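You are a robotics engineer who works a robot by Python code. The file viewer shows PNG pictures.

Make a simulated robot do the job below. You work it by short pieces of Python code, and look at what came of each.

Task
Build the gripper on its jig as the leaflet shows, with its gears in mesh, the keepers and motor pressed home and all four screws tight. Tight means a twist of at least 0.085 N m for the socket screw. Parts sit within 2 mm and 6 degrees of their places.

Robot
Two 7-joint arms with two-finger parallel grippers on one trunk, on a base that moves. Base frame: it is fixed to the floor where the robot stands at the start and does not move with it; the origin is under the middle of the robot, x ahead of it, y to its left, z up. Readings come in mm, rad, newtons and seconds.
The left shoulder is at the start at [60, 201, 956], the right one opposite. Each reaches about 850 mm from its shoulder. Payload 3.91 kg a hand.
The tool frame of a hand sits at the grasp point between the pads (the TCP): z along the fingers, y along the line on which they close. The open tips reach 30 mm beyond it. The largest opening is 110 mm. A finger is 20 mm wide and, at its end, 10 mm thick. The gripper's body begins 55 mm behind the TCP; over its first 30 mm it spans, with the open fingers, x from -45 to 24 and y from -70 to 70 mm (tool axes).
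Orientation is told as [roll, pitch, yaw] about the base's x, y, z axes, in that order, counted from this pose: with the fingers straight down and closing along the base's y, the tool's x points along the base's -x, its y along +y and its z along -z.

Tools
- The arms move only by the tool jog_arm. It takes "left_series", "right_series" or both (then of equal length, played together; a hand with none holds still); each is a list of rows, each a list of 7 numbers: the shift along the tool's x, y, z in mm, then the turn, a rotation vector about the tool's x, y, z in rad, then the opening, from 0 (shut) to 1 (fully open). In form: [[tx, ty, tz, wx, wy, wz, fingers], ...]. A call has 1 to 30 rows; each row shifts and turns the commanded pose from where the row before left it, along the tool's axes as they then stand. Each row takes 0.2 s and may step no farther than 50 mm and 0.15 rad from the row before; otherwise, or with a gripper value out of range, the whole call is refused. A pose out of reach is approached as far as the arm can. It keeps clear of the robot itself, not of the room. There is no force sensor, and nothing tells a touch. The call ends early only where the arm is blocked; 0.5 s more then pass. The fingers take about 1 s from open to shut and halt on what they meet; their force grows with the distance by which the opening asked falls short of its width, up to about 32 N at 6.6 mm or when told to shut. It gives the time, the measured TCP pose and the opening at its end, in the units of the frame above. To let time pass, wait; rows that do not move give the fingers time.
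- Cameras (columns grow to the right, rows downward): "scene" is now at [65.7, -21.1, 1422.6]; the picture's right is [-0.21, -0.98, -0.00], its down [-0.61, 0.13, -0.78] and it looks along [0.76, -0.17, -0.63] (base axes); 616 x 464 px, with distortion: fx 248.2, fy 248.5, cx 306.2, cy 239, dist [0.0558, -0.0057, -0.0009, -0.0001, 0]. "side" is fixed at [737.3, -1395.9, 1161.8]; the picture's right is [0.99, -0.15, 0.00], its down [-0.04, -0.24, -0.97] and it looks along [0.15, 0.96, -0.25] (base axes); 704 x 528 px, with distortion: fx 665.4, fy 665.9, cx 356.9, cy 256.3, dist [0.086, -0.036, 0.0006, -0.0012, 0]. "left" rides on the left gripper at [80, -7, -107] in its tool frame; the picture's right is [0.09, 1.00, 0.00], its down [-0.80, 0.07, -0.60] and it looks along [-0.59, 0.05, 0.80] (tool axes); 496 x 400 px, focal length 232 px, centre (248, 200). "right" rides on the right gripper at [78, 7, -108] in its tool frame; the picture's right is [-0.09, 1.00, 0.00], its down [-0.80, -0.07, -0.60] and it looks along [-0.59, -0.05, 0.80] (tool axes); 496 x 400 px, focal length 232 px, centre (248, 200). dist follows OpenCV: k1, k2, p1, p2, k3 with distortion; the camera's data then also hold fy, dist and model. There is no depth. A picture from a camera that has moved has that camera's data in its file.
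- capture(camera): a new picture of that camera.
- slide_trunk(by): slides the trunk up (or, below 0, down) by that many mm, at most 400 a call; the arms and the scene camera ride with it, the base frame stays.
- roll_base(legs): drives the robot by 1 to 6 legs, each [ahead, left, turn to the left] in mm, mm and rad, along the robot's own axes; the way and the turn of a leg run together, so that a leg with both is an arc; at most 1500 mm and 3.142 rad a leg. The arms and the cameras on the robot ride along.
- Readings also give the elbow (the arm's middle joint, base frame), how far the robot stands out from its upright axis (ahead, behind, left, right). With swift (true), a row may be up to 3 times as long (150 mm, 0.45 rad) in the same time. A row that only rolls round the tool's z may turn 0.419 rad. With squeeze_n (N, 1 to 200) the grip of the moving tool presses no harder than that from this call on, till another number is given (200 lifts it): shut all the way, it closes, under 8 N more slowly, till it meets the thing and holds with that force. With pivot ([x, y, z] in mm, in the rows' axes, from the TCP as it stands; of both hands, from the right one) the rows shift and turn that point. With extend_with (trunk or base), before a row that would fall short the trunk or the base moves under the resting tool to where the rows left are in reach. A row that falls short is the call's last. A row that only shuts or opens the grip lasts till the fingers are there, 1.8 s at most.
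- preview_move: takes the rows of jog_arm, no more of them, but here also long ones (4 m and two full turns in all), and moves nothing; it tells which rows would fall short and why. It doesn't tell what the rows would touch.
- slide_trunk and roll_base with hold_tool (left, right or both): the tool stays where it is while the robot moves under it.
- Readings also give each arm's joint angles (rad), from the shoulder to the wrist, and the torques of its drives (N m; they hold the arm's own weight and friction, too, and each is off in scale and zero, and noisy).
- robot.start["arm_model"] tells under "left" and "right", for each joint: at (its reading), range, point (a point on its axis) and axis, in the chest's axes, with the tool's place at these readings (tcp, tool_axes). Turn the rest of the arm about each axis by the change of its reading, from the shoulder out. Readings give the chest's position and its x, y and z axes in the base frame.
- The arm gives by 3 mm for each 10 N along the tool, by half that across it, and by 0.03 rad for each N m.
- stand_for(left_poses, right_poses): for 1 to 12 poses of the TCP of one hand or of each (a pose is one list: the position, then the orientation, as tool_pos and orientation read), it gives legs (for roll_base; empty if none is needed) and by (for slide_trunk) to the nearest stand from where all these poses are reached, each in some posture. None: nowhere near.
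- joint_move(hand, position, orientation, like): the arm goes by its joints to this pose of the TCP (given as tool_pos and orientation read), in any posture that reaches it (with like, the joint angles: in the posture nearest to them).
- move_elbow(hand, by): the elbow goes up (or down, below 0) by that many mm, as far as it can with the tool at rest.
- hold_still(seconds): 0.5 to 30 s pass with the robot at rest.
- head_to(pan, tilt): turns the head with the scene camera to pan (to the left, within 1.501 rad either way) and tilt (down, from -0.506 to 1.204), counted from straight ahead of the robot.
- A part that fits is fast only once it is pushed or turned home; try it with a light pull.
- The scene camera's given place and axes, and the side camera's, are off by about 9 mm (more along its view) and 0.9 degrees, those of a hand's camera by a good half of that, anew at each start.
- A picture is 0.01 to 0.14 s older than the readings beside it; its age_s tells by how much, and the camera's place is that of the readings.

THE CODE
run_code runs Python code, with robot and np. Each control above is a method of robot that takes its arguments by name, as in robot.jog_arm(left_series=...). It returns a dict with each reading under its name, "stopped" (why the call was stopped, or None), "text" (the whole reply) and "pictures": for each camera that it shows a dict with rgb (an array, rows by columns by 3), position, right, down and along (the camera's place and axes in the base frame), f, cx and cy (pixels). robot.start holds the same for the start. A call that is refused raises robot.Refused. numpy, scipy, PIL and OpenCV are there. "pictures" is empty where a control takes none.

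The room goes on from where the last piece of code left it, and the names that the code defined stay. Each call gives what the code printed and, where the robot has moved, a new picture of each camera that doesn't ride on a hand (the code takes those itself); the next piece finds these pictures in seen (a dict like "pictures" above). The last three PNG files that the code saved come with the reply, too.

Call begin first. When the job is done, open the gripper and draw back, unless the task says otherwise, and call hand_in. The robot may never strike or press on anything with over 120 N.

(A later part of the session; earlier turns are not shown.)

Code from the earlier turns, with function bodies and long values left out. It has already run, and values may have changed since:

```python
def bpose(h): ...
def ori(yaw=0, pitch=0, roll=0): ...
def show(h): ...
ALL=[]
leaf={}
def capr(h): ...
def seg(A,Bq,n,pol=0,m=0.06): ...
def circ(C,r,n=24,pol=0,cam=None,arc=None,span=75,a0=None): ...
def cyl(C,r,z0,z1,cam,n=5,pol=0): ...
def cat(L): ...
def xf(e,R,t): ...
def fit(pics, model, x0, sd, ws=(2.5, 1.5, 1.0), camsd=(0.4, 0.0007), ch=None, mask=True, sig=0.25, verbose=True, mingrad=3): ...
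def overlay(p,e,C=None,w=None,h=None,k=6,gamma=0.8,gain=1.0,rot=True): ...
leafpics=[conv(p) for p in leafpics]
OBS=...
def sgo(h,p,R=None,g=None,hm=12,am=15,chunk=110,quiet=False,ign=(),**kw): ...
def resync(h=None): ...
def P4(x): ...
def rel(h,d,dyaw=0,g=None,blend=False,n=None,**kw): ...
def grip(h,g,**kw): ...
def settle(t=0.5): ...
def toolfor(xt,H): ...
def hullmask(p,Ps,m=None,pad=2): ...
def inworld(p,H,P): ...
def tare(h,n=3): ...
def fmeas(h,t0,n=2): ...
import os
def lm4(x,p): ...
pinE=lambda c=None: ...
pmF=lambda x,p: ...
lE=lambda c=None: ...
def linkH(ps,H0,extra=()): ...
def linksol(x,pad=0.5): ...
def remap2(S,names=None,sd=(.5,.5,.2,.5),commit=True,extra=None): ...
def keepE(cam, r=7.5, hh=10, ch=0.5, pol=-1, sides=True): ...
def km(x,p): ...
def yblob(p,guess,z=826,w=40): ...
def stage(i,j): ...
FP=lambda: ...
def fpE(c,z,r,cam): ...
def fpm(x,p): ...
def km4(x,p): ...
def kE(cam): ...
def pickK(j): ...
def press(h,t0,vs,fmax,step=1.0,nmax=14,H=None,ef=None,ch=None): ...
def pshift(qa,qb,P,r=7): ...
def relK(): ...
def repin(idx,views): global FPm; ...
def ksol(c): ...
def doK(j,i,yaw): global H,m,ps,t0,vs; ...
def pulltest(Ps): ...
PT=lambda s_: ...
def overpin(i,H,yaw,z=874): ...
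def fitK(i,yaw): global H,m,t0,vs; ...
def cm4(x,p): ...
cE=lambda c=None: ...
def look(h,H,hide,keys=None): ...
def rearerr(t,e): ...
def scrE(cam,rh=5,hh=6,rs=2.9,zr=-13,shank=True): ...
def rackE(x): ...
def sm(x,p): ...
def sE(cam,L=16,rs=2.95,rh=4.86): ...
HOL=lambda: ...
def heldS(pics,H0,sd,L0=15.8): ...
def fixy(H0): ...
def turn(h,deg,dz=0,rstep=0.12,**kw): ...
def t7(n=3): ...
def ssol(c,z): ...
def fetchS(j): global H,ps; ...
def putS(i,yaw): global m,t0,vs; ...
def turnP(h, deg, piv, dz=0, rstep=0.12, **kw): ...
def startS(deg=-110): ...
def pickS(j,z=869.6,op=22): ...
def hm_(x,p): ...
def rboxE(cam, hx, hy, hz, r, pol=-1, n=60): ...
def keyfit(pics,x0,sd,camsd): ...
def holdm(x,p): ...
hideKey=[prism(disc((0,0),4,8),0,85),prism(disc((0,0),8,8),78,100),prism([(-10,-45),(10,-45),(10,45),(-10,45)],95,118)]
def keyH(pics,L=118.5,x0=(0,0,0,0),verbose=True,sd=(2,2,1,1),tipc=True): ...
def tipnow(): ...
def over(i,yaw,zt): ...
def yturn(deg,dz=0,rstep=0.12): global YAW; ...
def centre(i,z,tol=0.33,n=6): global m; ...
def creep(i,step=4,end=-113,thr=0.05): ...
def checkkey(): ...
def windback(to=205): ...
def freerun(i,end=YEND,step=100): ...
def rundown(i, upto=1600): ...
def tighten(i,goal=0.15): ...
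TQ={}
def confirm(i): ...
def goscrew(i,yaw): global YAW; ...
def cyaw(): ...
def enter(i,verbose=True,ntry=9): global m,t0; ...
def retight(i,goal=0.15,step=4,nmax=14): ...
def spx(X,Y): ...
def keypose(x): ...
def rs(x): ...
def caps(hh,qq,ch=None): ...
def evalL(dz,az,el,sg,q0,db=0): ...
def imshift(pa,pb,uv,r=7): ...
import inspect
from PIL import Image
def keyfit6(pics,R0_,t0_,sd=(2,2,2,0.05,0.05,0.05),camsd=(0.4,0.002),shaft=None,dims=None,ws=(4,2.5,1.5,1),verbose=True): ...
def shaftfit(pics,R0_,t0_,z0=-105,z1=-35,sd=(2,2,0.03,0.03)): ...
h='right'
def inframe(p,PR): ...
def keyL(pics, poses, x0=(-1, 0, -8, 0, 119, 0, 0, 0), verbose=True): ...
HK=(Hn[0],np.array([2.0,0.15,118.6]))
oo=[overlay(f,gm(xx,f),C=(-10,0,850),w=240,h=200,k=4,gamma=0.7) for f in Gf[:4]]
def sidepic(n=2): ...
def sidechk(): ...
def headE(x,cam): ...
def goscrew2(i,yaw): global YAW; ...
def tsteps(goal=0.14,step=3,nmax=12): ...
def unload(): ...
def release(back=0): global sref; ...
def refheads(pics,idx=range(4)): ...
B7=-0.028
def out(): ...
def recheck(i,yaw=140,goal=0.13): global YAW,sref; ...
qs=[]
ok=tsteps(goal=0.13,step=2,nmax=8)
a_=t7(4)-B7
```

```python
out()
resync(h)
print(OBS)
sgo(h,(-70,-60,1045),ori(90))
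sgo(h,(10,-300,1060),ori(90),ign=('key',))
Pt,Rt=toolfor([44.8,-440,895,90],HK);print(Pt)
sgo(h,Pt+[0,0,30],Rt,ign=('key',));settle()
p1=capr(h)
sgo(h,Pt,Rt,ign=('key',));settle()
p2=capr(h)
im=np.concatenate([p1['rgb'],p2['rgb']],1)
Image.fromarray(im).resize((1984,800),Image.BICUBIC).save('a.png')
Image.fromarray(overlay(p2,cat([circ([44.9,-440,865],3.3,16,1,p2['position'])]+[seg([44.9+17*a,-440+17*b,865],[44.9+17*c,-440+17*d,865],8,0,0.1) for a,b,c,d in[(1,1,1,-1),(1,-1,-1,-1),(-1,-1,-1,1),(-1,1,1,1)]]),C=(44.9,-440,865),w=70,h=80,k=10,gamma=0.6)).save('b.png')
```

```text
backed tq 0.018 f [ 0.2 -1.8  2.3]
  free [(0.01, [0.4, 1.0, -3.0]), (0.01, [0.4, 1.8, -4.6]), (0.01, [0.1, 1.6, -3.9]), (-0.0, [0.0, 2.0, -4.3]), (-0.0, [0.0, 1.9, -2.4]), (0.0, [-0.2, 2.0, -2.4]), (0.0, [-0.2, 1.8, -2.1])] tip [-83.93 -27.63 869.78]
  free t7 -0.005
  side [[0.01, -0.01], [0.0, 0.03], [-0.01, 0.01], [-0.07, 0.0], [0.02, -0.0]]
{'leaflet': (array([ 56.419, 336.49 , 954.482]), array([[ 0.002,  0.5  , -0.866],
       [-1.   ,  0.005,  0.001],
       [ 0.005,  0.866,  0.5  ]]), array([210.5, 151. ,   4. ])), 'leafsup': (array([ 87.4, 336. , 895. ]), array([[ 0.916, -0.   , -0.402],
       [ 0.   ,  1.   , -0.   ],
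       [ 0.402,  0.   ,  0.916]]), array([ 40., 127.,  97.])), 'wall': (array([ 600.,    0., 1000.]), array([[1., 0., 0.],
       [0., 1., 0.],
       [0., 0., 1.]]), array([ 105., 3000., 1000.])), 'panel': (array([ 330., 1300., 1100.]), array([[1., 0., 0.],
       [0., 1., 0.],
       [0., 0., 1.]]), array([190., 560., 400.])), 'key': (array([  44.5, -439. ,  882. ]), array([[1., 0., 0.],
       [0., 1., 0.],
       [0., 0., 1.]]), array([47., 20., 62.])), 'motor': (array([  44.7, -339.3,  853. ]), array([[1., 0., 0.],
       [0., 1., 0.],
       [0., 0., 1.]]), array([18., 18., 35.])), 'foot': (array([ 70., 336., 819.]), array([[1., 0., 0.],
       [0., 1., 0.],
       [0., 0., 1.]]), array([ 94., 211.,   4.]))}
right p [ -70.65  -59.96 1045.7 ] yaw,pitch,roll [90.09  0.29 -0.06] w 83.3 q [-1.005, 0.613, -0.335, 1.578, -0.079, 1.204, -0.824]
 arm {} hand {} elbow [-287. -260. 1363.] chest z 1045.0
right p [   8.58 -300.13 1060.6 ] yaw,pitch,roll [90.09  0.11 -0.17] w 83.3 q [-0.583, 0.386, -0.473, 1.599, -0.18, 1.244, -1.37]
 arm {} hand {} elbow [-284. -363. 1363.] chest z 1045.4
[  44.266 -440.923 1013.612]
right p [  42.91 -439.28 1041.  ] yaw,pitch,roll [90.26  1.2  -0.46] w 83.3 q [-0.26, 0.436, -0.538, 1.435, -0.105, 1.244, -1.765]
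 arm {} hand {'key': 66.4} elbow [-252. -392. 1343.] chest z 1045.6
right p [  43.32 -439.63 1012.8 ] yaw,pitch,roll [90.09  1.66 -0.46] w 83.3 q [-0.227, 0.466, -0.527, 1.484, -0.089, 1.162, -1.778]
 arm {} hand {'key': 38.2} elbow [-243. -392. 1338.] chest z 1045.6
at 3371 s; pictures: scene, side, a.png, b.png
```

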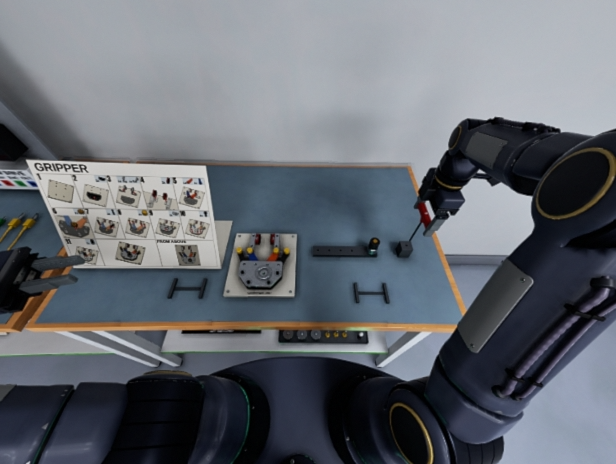

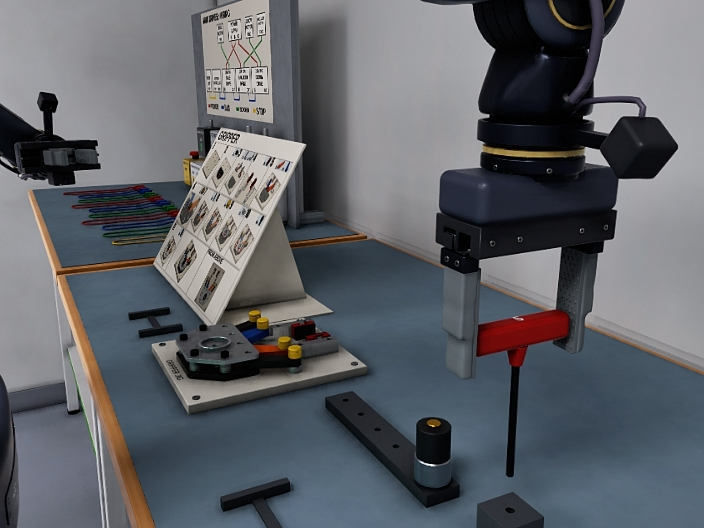

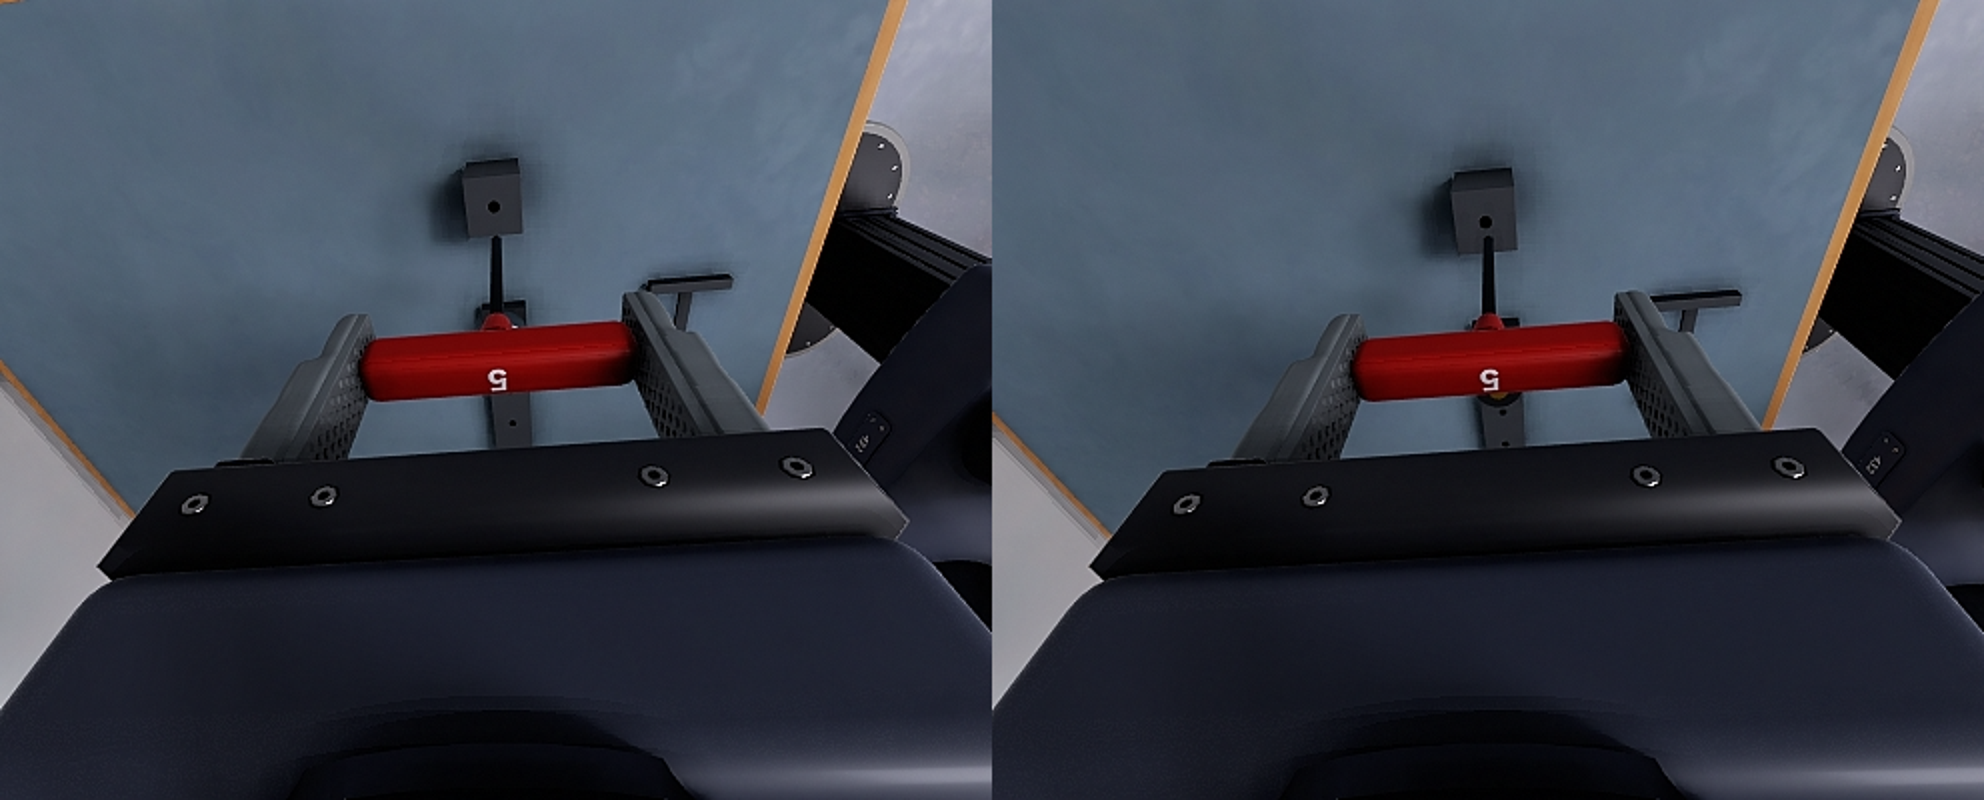

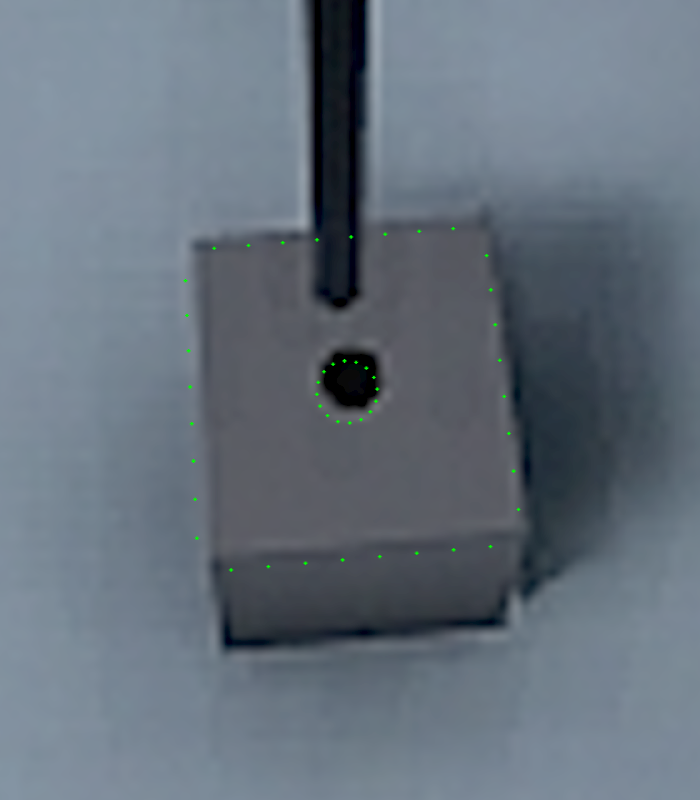

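```python
def holdE(x,cam):
    c=np.array(x[:3]);s=x[4]
    L=[circ(c,x[3],16,1,cam)]
    for a,b,c_,d in[(1,1,1,-1),(1,-1,-1,-1),(-1,-1,-1,1),(-1,1,1,1)]:
        L.append(seg(c+[s*a,s*b,0],c+[s*c_,s*d,0],8,0,0.15))
    L.append(seg([c[0]-s,c[1]-s,820],[c[0]+s,c[1]-s,820],8,0,0.15))
    return cat(L)
def holdfit(ps,x0,sd):
    m_=hullmask(ps[0],[inworld(ps[0],HK,P) for P in hideKey])
    x,F_,_=fit(ps,lambda x,p:holdE(x,p['position']),x0,sd,camsd=(0.4,0.001) if len(ps)>1 else None,ws=(2.5,1.5,1),mask=m_,verbose=False);return x,F_
xH,F_=holdfit([p1,p2],[45.3,-438.6,865,3.3,16.6],(2,2,2,0.3,0.5));print(xH.round(2))
for zt in (880,872,869,869):
    p=capr(h);x,F_=holdfit([p],xH,(2,2,1e-6,0.1,1e-6));tp=p['ftp']+p['ftR']@HK[1]
    d=x[:3]-tp;print(x.round(2),'tip',tp.round(2),'d',d.round(2),'axis',(p['ftR']@HK[0][:,2]).round(3))
    rel(h,[d[0],d[1],zt-tp[2]],step=4);settle()
p=capr(h);x,F_=holdfit([p],xH,(2,2,1e-6,0.1,1e-6));tp=p['ftp']+p['ftR']@HK[1];print((x[:3]-tp).round(2))
Image.fromarray(overlay(p,holdE(x,p['position']),C=x[:3],w=70,h=80,k=10,gamma=0.6)).save('b.png')
s=sidepic(1);Image.fromarray(s['rgb'][448:528,460:560].astype(np.uint8)).resize((1000,800),Image.BICUBIC).save('a.png')
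```

```text
[  45.29 -439.05  865.63    3.39   16.76]
[  45.66 -438.83  865.63    3.38   16.76] tip [  43.95 -438.53  894.32] d [  1.71  -0.29 -28.7 ] axis [-0.002 -0.004  1.   ]
[  45.66 -439.4   865.63    3.4    16.76] tip [  46.17 -438.87  879.18] d [ -0.51  -0.54 -13.56] axis [-0.002 -0.004  1.   ]
[  46.22 -439.97  865.63    3.39   16.76] tip [  45.73 -440.1   872.82] d [ 0.49  0.13 -7.2 ] axis [-0.002 -0.004  1.   ]
[  45.76 -439.47  865.63    3.39   16.76] tip [  46.19 -439.68  868.76] d [-0.44  0.22 -3.13] axis [-0.001 -0.003  1.   ]
[-0.43  0.21 -3.13]
at 3376 s; pictures: scene, side, b.png, a.png
```

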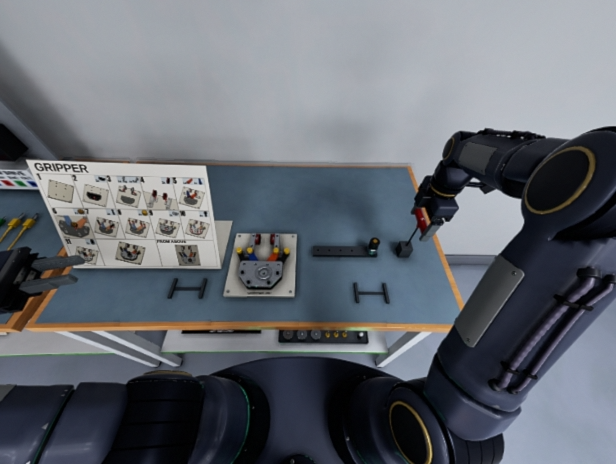

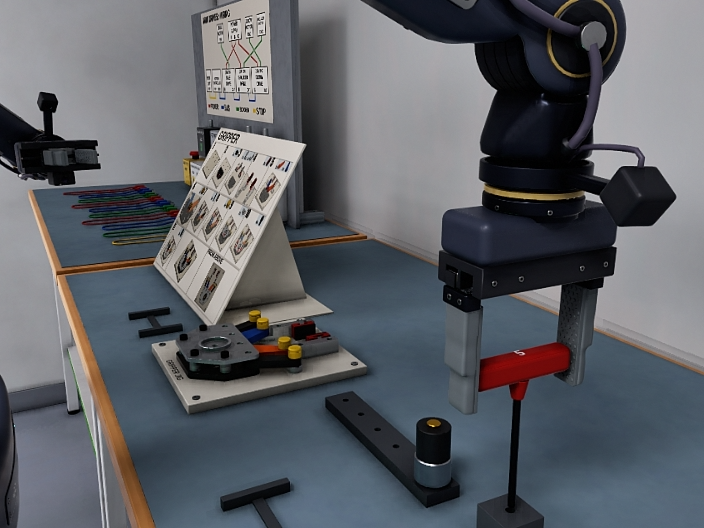

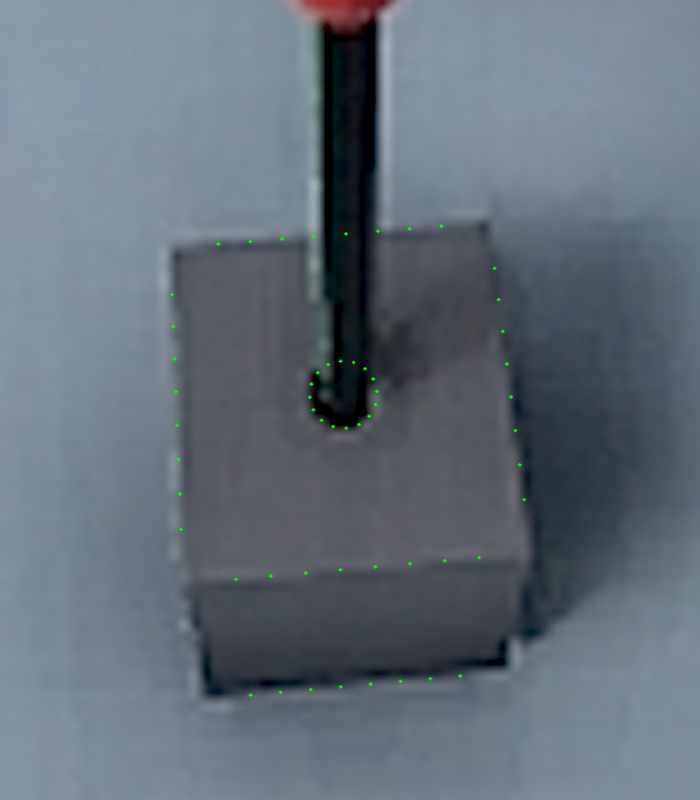

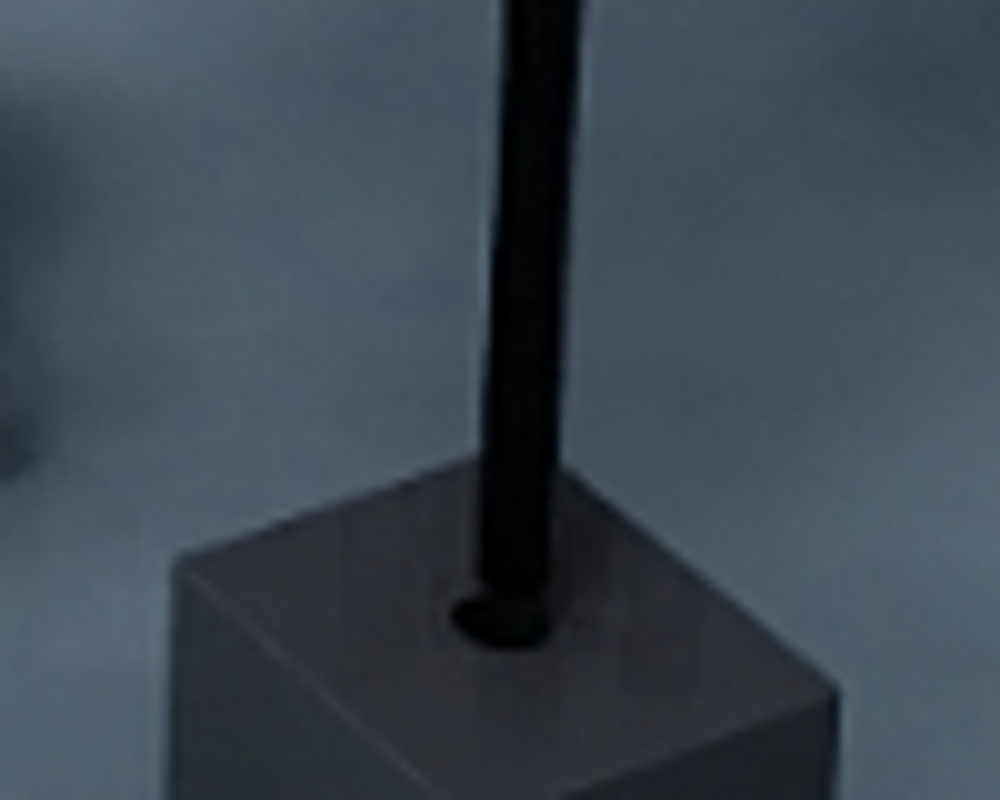

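```python
t0=tare(h,2)
rel(h,[-0.5,0.2,-1.5]);settle()
def tipz(): p_,R_=bpose(h);return (p_+R_@HK[1]).round(2)
print(tipz())
for k in range(40):
    z=tipz()[2];st=1.5 if z>860 or z<829 else 4
    rel(h,[0,0,-st],step=2);f_=fmeas(h,t0,1);print(tipz(),f_.round(1))
    if f_[2]>2.0 or np.linalg.norm(f_[:2])>3.5 or tipz()[2]<819: break
    if np.linalg.norm(f_[:2])>1.3: rel(h,np.r_[np.clip(f_[:2]*0.25,-0.5,0.5),0])
```

```text
[  44.9  -438.98  866.39]
[  45.72 -439.99  865.79] [ 0.   0.1 -0.3]
[  45.82 -439.45  864.79] [ 0.1  0.1 -0.5]
[  45.63 -440.01  862.09] [-0.   0.3 -0.2]
[  45.6  -440.11  860.79] [ 0.1  0.  -0.4]
[  44.81 -439.    859.99] [-0.   0.1 -0.3]
[  45.35 -437.71  856.19] [ 0.1  0.1 -0.3]
[  45.82 -439.83  851.89] [ 0.1  0.1 -0.8]
[  46.   -439.97  848.2 ] [ 0.5  0.7 -1.1]
[  45.59 -439.62  844.5 ] [ 0.5  0.7 -0.5]
[  44.53 -437.79  839.49] [ 0.4  1.8 -0.7]
[  45.46 -439.98  836.19] [ 0.5  0.9 -1. ]
[  45.15 -438.92  830.89] [ 0.5  0.9 -1. ]
[  46.18 -439.84  827.39] [ 0.7  0.9 -0.4]
[  45.33 -439.24  825.89] [ 0.6  1.  -0.5]
[  45.52 -439.62  825.29] [ 0.6  0.9 -0.7]
[  45.33 -438.92  823.29] [ 0.6  0.9 -0. ]
[  45.24 -439.07  823.29] [0.1 0.8 3.5]
at 3398 s; pictures: scene, side
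```

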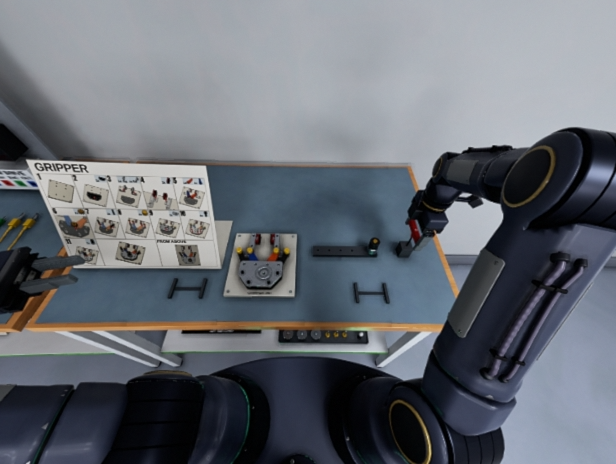

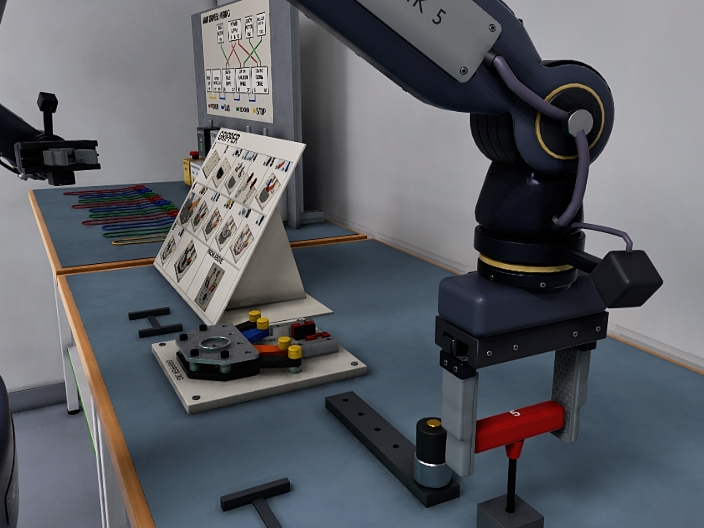

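```python
rel(h,[0,0,0.9]);settle()
print(grip(h,104/110));settle()
rel(h,[0,0,70],step=12);settle()
resync(h)
SM=[]
for P_,y_ in [((44.7,-339.3,985),0),((20,-339.3,945),0),((44.7,-310,1000),90)]:
    sgo(h,P_,ori(y_),quiet=True);settle();SM.append(capr(h))
show(h)
oo=[overlay(f,None,C=(44.7,-339.3,860),w=100,h=120,k=6,gamma=0.6) for f in SM]
Image.fromarray(np.concatenate(oo,1)).save('a.png')
s=sidepic(2);Image.fromarray(s['rgb'][400:528,390:590].astype(np.uint8)).resize((1400,896),Image.BICUBIC).save('b.png')
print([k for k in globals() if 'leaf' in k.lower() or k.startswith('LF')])
import os;print([f for f in os.listdir('.') if f.endswith('png')][:80])
```

```text
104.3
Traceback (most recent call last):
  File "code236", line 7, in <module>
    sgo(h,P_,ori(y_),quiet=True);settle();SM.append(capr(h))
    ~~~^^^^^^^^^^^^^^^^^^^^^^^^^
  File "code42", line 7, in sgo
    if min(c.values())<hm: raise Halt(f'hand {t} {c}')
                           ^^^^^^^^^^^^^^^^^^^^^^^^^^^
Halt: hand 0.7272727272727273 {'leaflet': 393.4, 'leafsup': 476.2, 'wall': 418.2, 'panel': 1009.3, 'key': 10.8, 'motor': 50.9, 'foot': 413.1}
at 3406 s; pictures: scene, side
```

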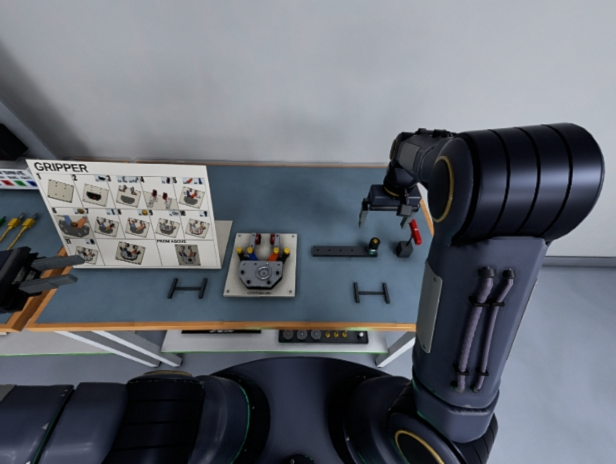

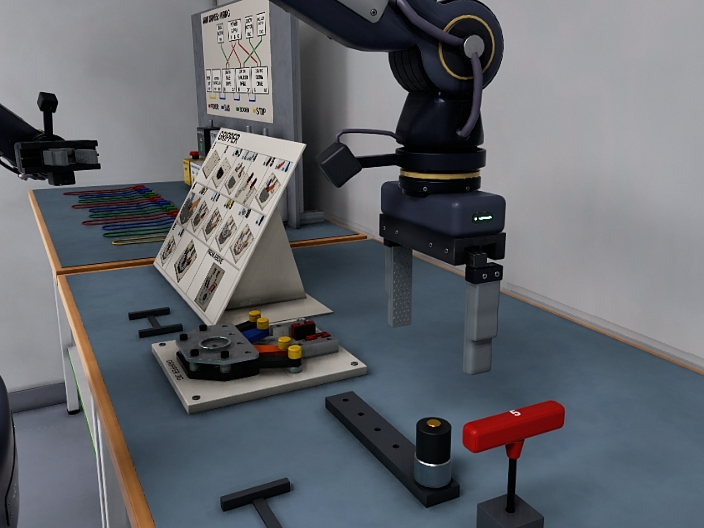

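```python
grip(h,56/110)
for P_,y_ in [((20,-330,950),0),((44.7,-325,975),45),((44.7,-290,1000),-60)]:
    sgo(h,P_,ori(y_),quiet=True);settle();SM.append(capr(h))
sgo(h,(44.7,-335,985),ori(0))
oo=[overlay(f,None,C=(44.7,-339.3,860),w=80,h=120,k=6,gamma=0.6) for f in SM]
Image.fromarray(np.concatenate(oo,1)).save('a.png')
s=sidepic(2);Image.fromarray(s['rgb'][400:528,390:590].astype(np.uint8)).resize((1400,896),Image.BICUBIC).save('b.png')
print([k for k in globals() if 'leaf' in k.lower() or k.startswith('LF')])
import os;print([f for f in os.listdir('.') if f.endswith('png')][:80]);print(len(ALL))
```

```text
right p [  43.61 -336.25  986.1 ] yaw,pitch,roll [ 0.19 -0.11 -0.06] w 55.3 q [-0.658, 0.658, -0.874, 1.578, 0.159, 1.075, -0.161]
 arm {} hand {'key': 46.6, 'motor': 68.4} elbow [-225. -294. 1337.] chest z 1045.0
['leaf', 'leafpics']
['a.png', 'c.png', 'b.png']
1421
at 3419 s; pictures: scene, side, a.png, b.png
```

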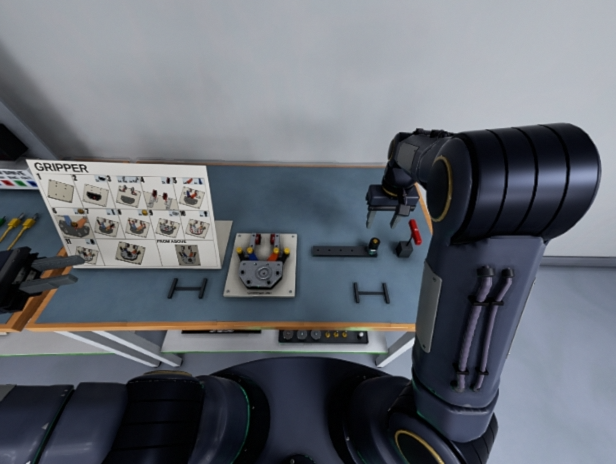

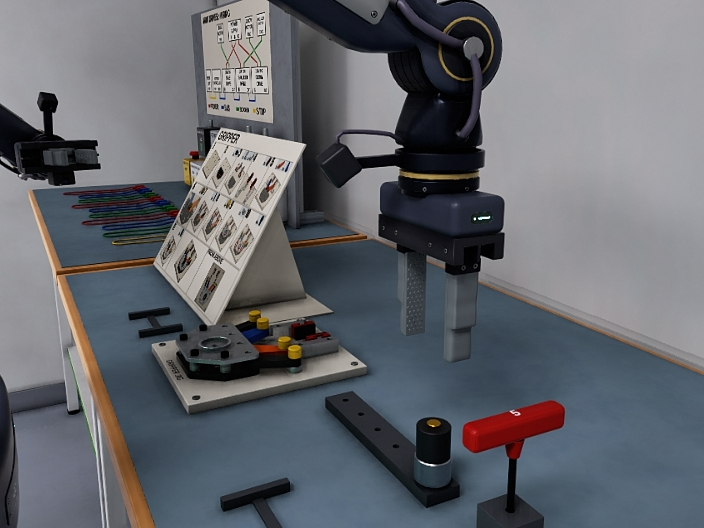

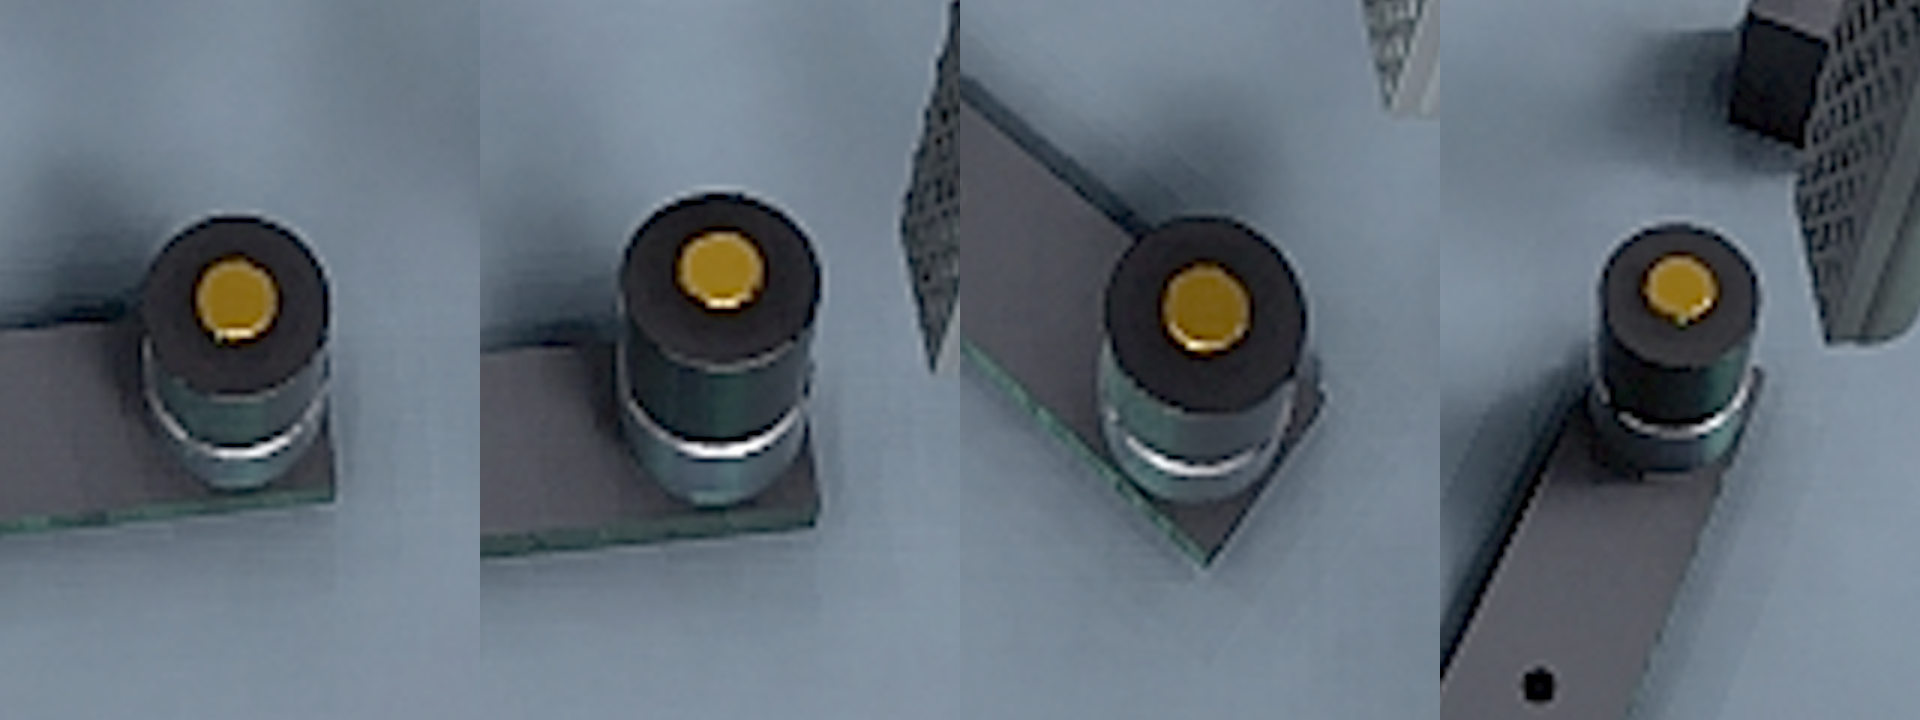

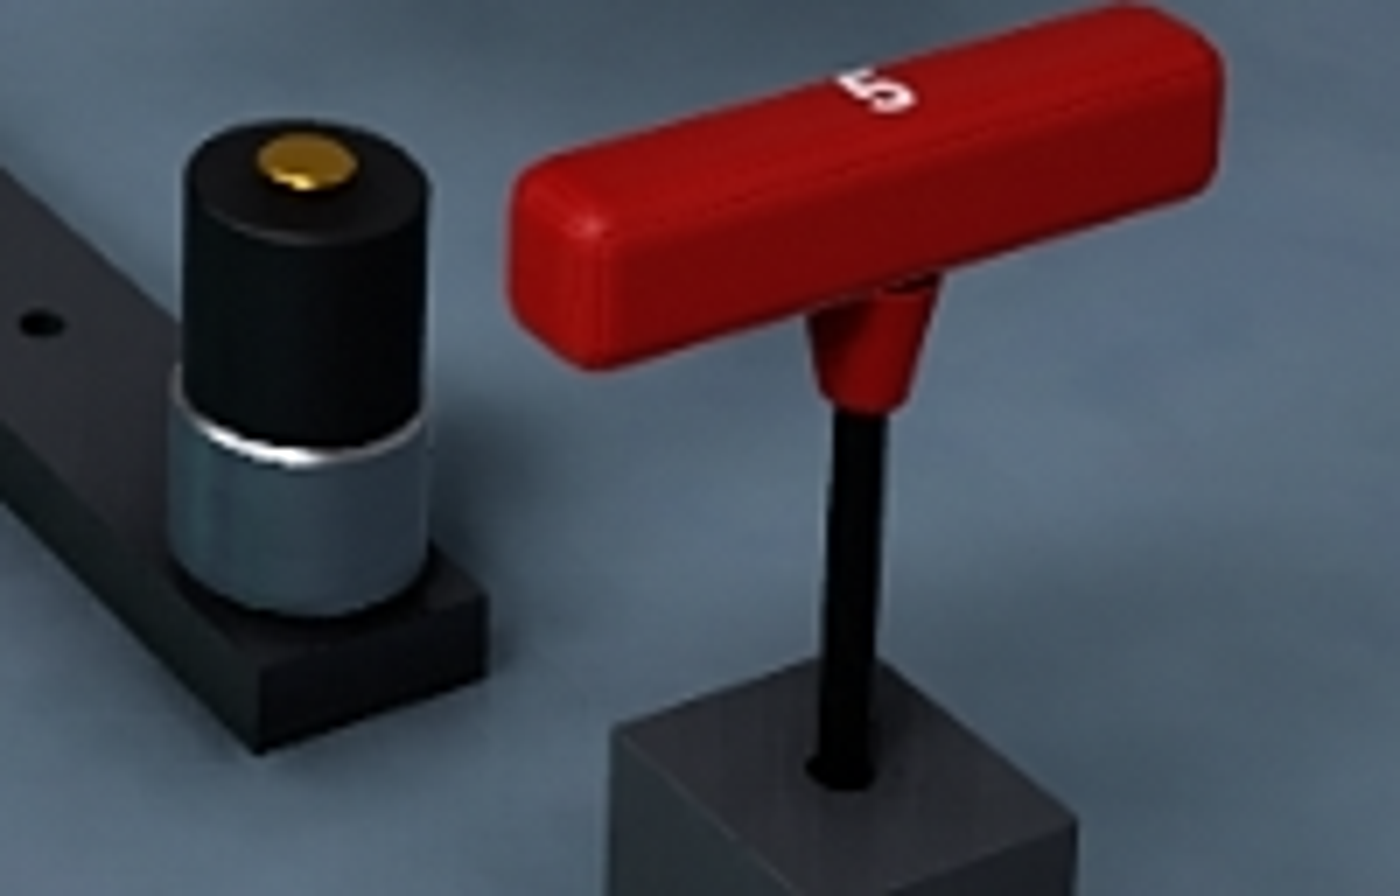

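```python
print(type(leaf),type(leafpics),len(leafpics))
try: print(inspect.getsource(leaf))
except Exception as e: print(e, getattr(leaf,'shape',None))
ims=[(p['rgb'] if isinstance(p,dict) else p) for p in leafpics]
print([i.shape for i in ims])
n=len(ims);rows=[np.concatenate([ims[min(j,n-1)] for j in range(i,i+4)],1) for i in range(0,n,4)]
Image.fromarray(np.concatenate(rows,0)).save('a.png')
```

```text
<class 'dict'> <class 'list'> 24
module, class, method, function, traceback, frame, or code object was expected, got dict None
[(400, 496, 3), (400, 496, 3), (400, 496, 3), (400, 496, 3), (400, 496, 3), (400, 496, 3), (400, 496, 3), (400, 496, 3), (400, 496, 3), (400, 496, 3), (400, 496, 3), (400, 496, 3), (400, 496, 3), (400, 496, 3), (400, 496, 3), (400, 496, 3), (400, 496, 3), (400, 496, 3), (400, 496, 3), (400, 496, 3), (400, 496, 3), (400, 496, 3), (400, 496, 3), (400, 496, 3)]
at 3419 s; pictures: none, as the robot has not moved
```

```python
print(leaf.keys())
im=Image.fromarray(np.concatenate(rows,0));im.resize((1488,1800),Image.LANCZOS).save('a.png')
```

```text
dict_keys([(0, 370), (0, 290), (0, 210), (0, 130), (1, 65), (1, 145), (1, 227), (1, 307), (1, 388), (2, 345), (2, 185), (2, 65)])
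at 3419 s; pictures: a.png
```

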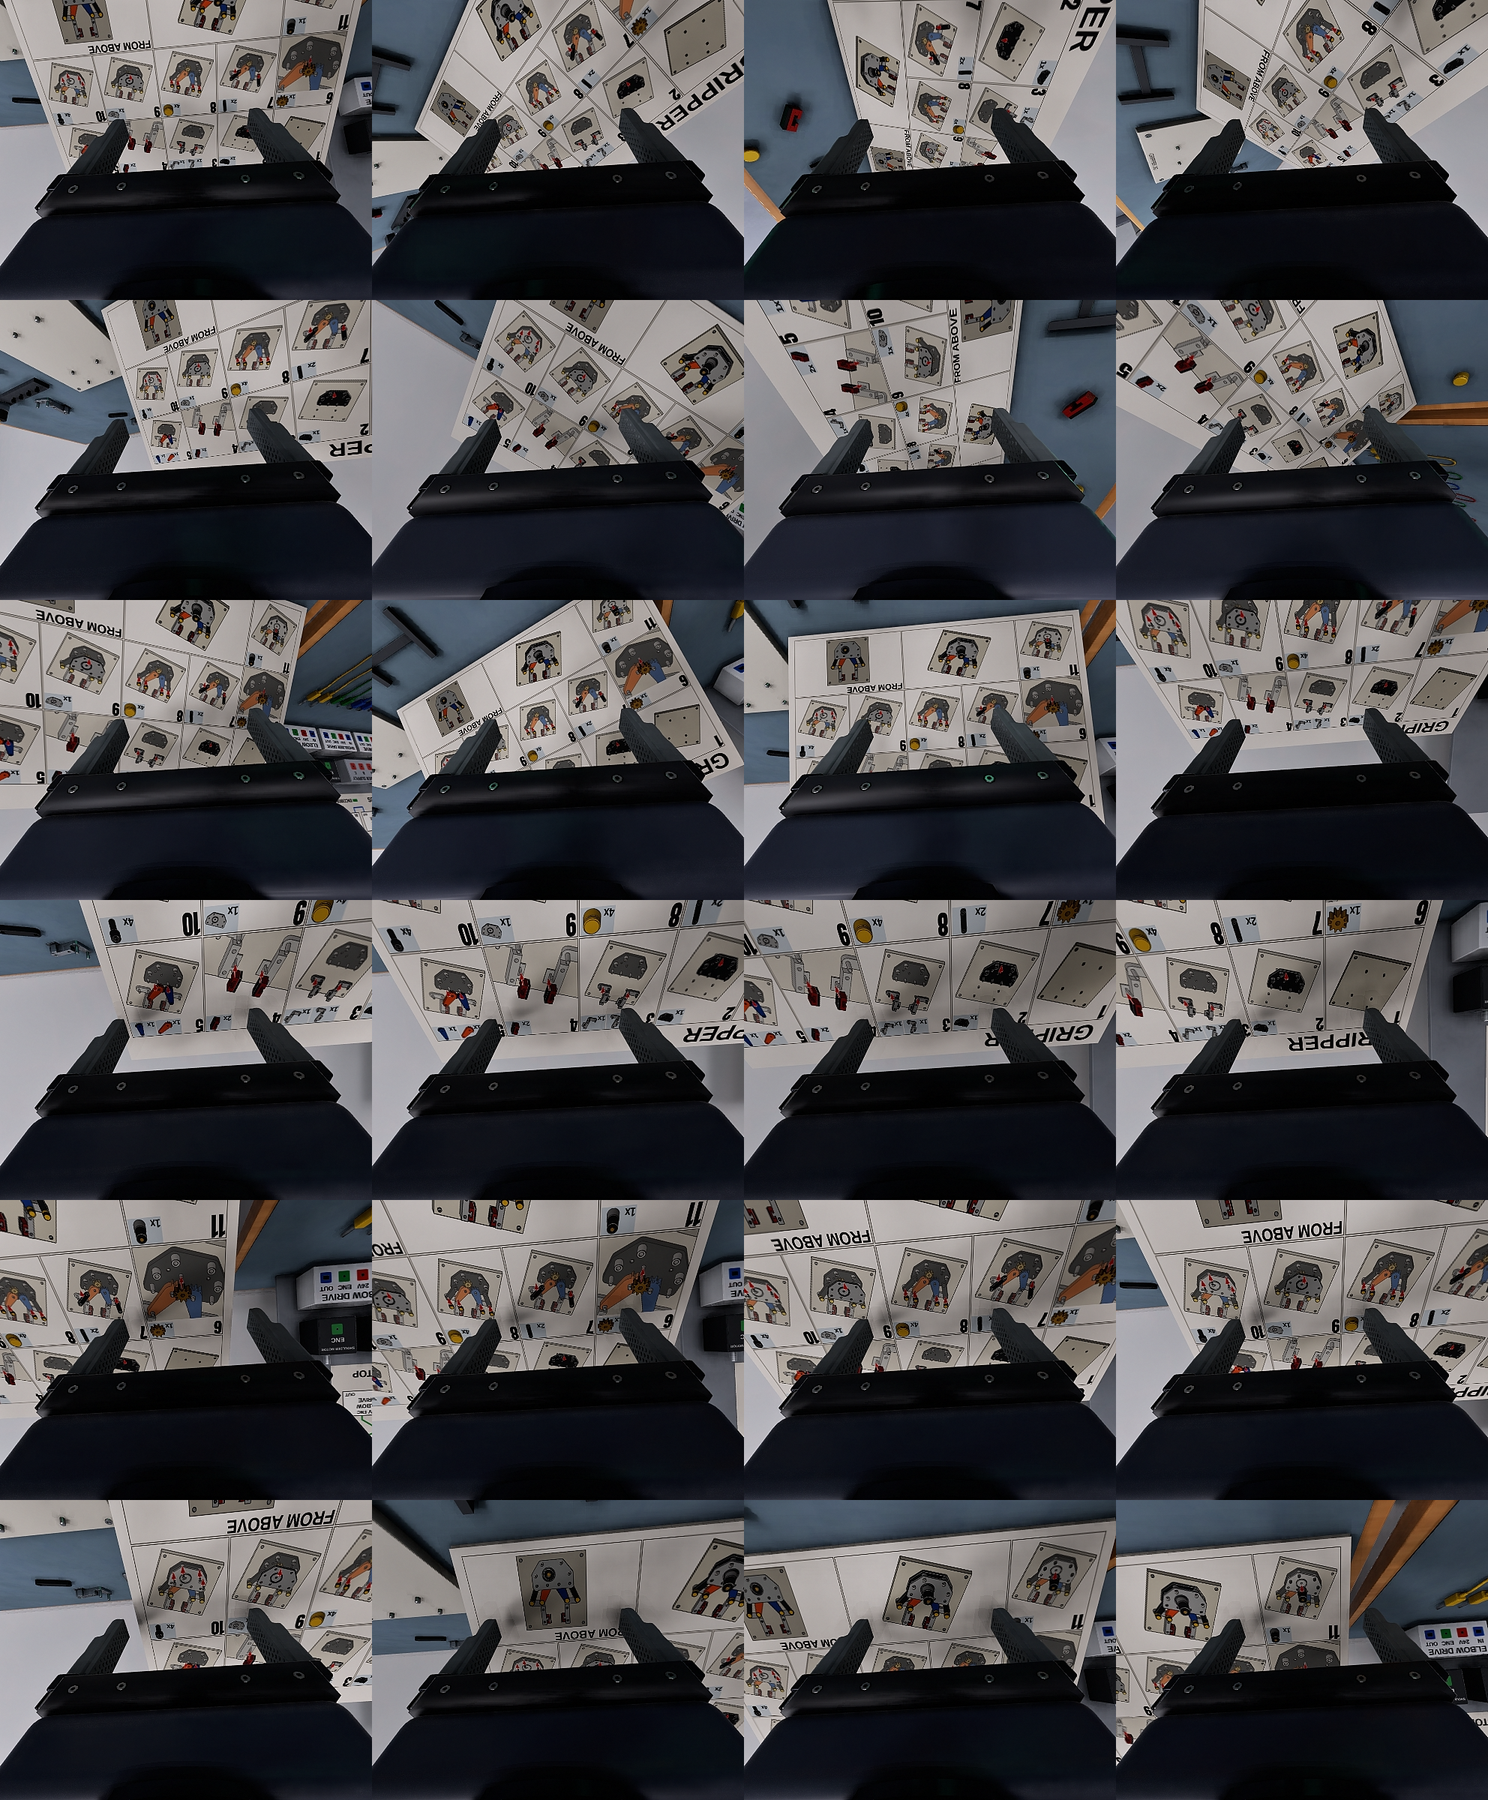

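```python
def cr(i,x0,y0,w=130,h_=140,k=5):
    a=ims[i][y0:y0+h_,x0:x0+w];a=(255*(a/255.)**0.7).astype(np.uint8);return np.rot90(np.array(Image.fromarray(a).resize((w*k,h_*k),Image.BICUBIC)),2)
Image.fromarray(np.concatenate([cr(23,180,55),cr(22,185,60),cr(21,175,50)],1)).save('a.png')
def motE(x,cam):
    # x: a,b,ztop(black),r black,h black,r silver,h total,r gold,h gold
    c=cam-np.array(x[:3])
    L=[circ([0,0,-0.4],x[3],15,1,c,'far',80),cyl([0,0],x[3],-x[4]*0.55,-2,c,4,1),circ([0,0,x[8]],x[7],9,-1,c,'far',75),
       circ([0,0,-x[6]+0.3],x[5],11,0,c,'near',60),cyl([0,0],x[5],-x[6]+2,-x[4]-2,c,4,0)]
    return xf(cat(L),np.eye(3),np.array(x[:3]))
xM,F_,D=fit(SM,lambda x,p:motE(x,p['position']),[44.9,-339,886.5,14.7,31,16,52,6,1.2],(2,2,2,.5,0.01,.5,2,.5,1),camsd=(0.5,0.001),ws=(3,2,1.2,1),mask=False)
oo=[overlay(f,motE(xM,f['position']),C=(44.7,-339.3,860),w=60,h=80,k=8,gamma=0.6) for f in F_]
Image.fromarray(np.concatenate(oo,1)).save('b.png')
```

```text
fit n 198 med 0.105 inl 0.89 
 x [  45.06 -339.47  885.07   14.81   31.     15.94   49.03    5.87    1.97] 
 sd [0.37 0.27 0.82 0.07 0.01 0.08 0.39 0.11 0.33]
at 3419 s; pictures: a.png, b.png
```

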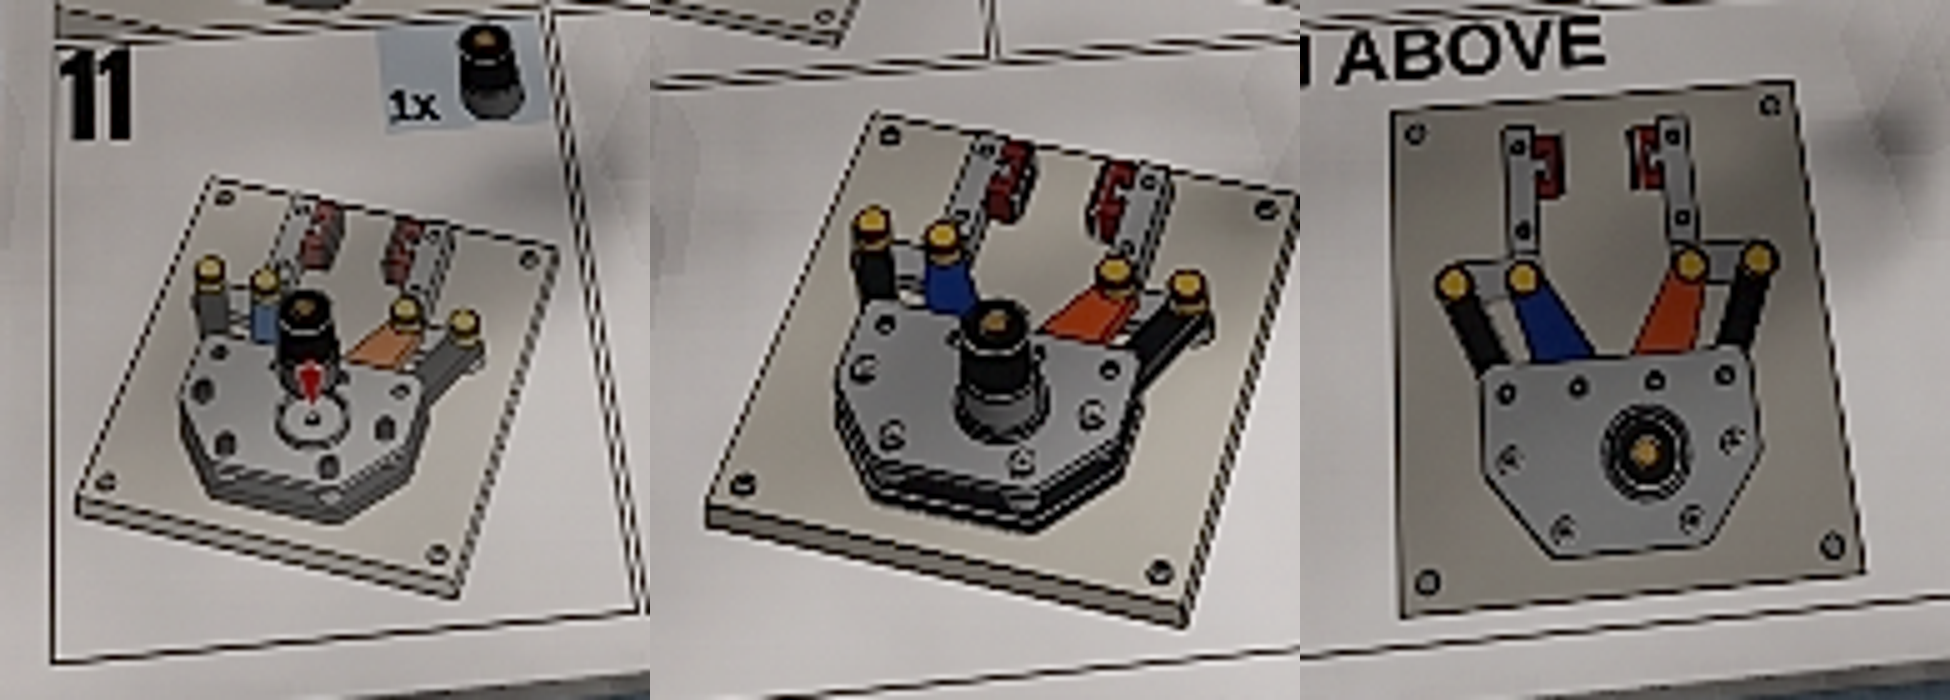

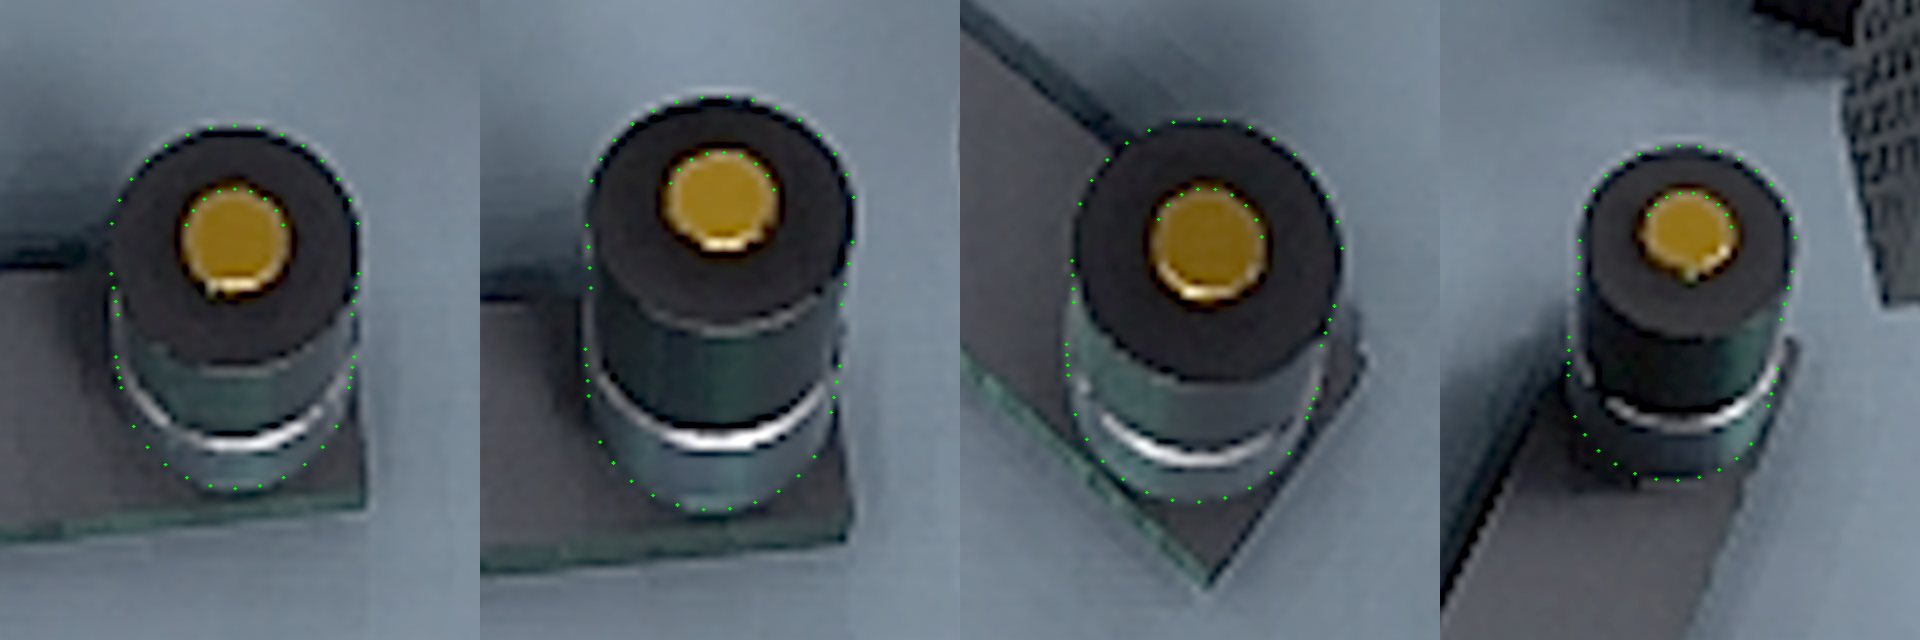

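```python
xM[2]=885.3;xM[6]=50.3
def motfit(p,x0,free=(1.5,1.5)):
    x,F_,_=fit([p],lambda x,p:motE(x,p['position']),x0,(*free,1e-6,1e-6,1e-6,1e-6,1e-6,1e-6,1e-6),camsd=None,ws=(2.5,1.5,1),verbose=False);return x
sgo(h,(xM[0],xM[1],930),ori(0),ign=('key','motor'));settle()
p=capr(h);x=motfit(p,xM);print(x[:3].round(2),(x[:3]-p['ftp']).round(2))
for zt in (905,889,889):
    d=x[:3]-p['ftp'];rel(h,[d[0]*0.9,d[1]*0.9,zt-p['ftp'][2]],step=6);settle()
    p=capr(h);x=motfit(p,x);print(x[:3].round(2),((x[:3]-p['ftp'])@p['ftR']).round(2))
    if zt==889 and np.linalg.norm((x[:3]-p['ftp'])[:2])<0.5: break
show(h)
Image.fromarray(overlay(p,motE(x,p['position']),C=(45,-339.3,865),w=140,h=110,k=7,gamma=0.6)).save('a.png')
```

```text
right p [  45.37 -340.43  929.1 ] yaw,pitch,roll [ 0.13 -0.11 -0.06] w 55.3 q [-0.571, 0.733, -0.815, 1.641, 0.202, 0.927, -0.201]
 arm {'key': 67.5} hand {'key': 32.9, 'motor': 14.0} elbow [-200. -291. 1322.] chest z 1045.0
[  45.09 -340.54  885.3 ] [ -1.18   0.19 -44.3 ]
[  45.26 -339.12  885.3 ] [ 0.26  0.19 19.75]
[  44.41 -339.92  885.3 ] [ 0.29 -0.38  3.61]
right p [  44.11 -338.85  888.9 ] yaw,pitch,roll [ 0.13 -0.   -0.06] w 55.3 q [-0.511, 0.798, -0.764, 1.672, 0.234, 0.82, -0.225]
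at 3424 s; pictures: scene, side, a.png
```

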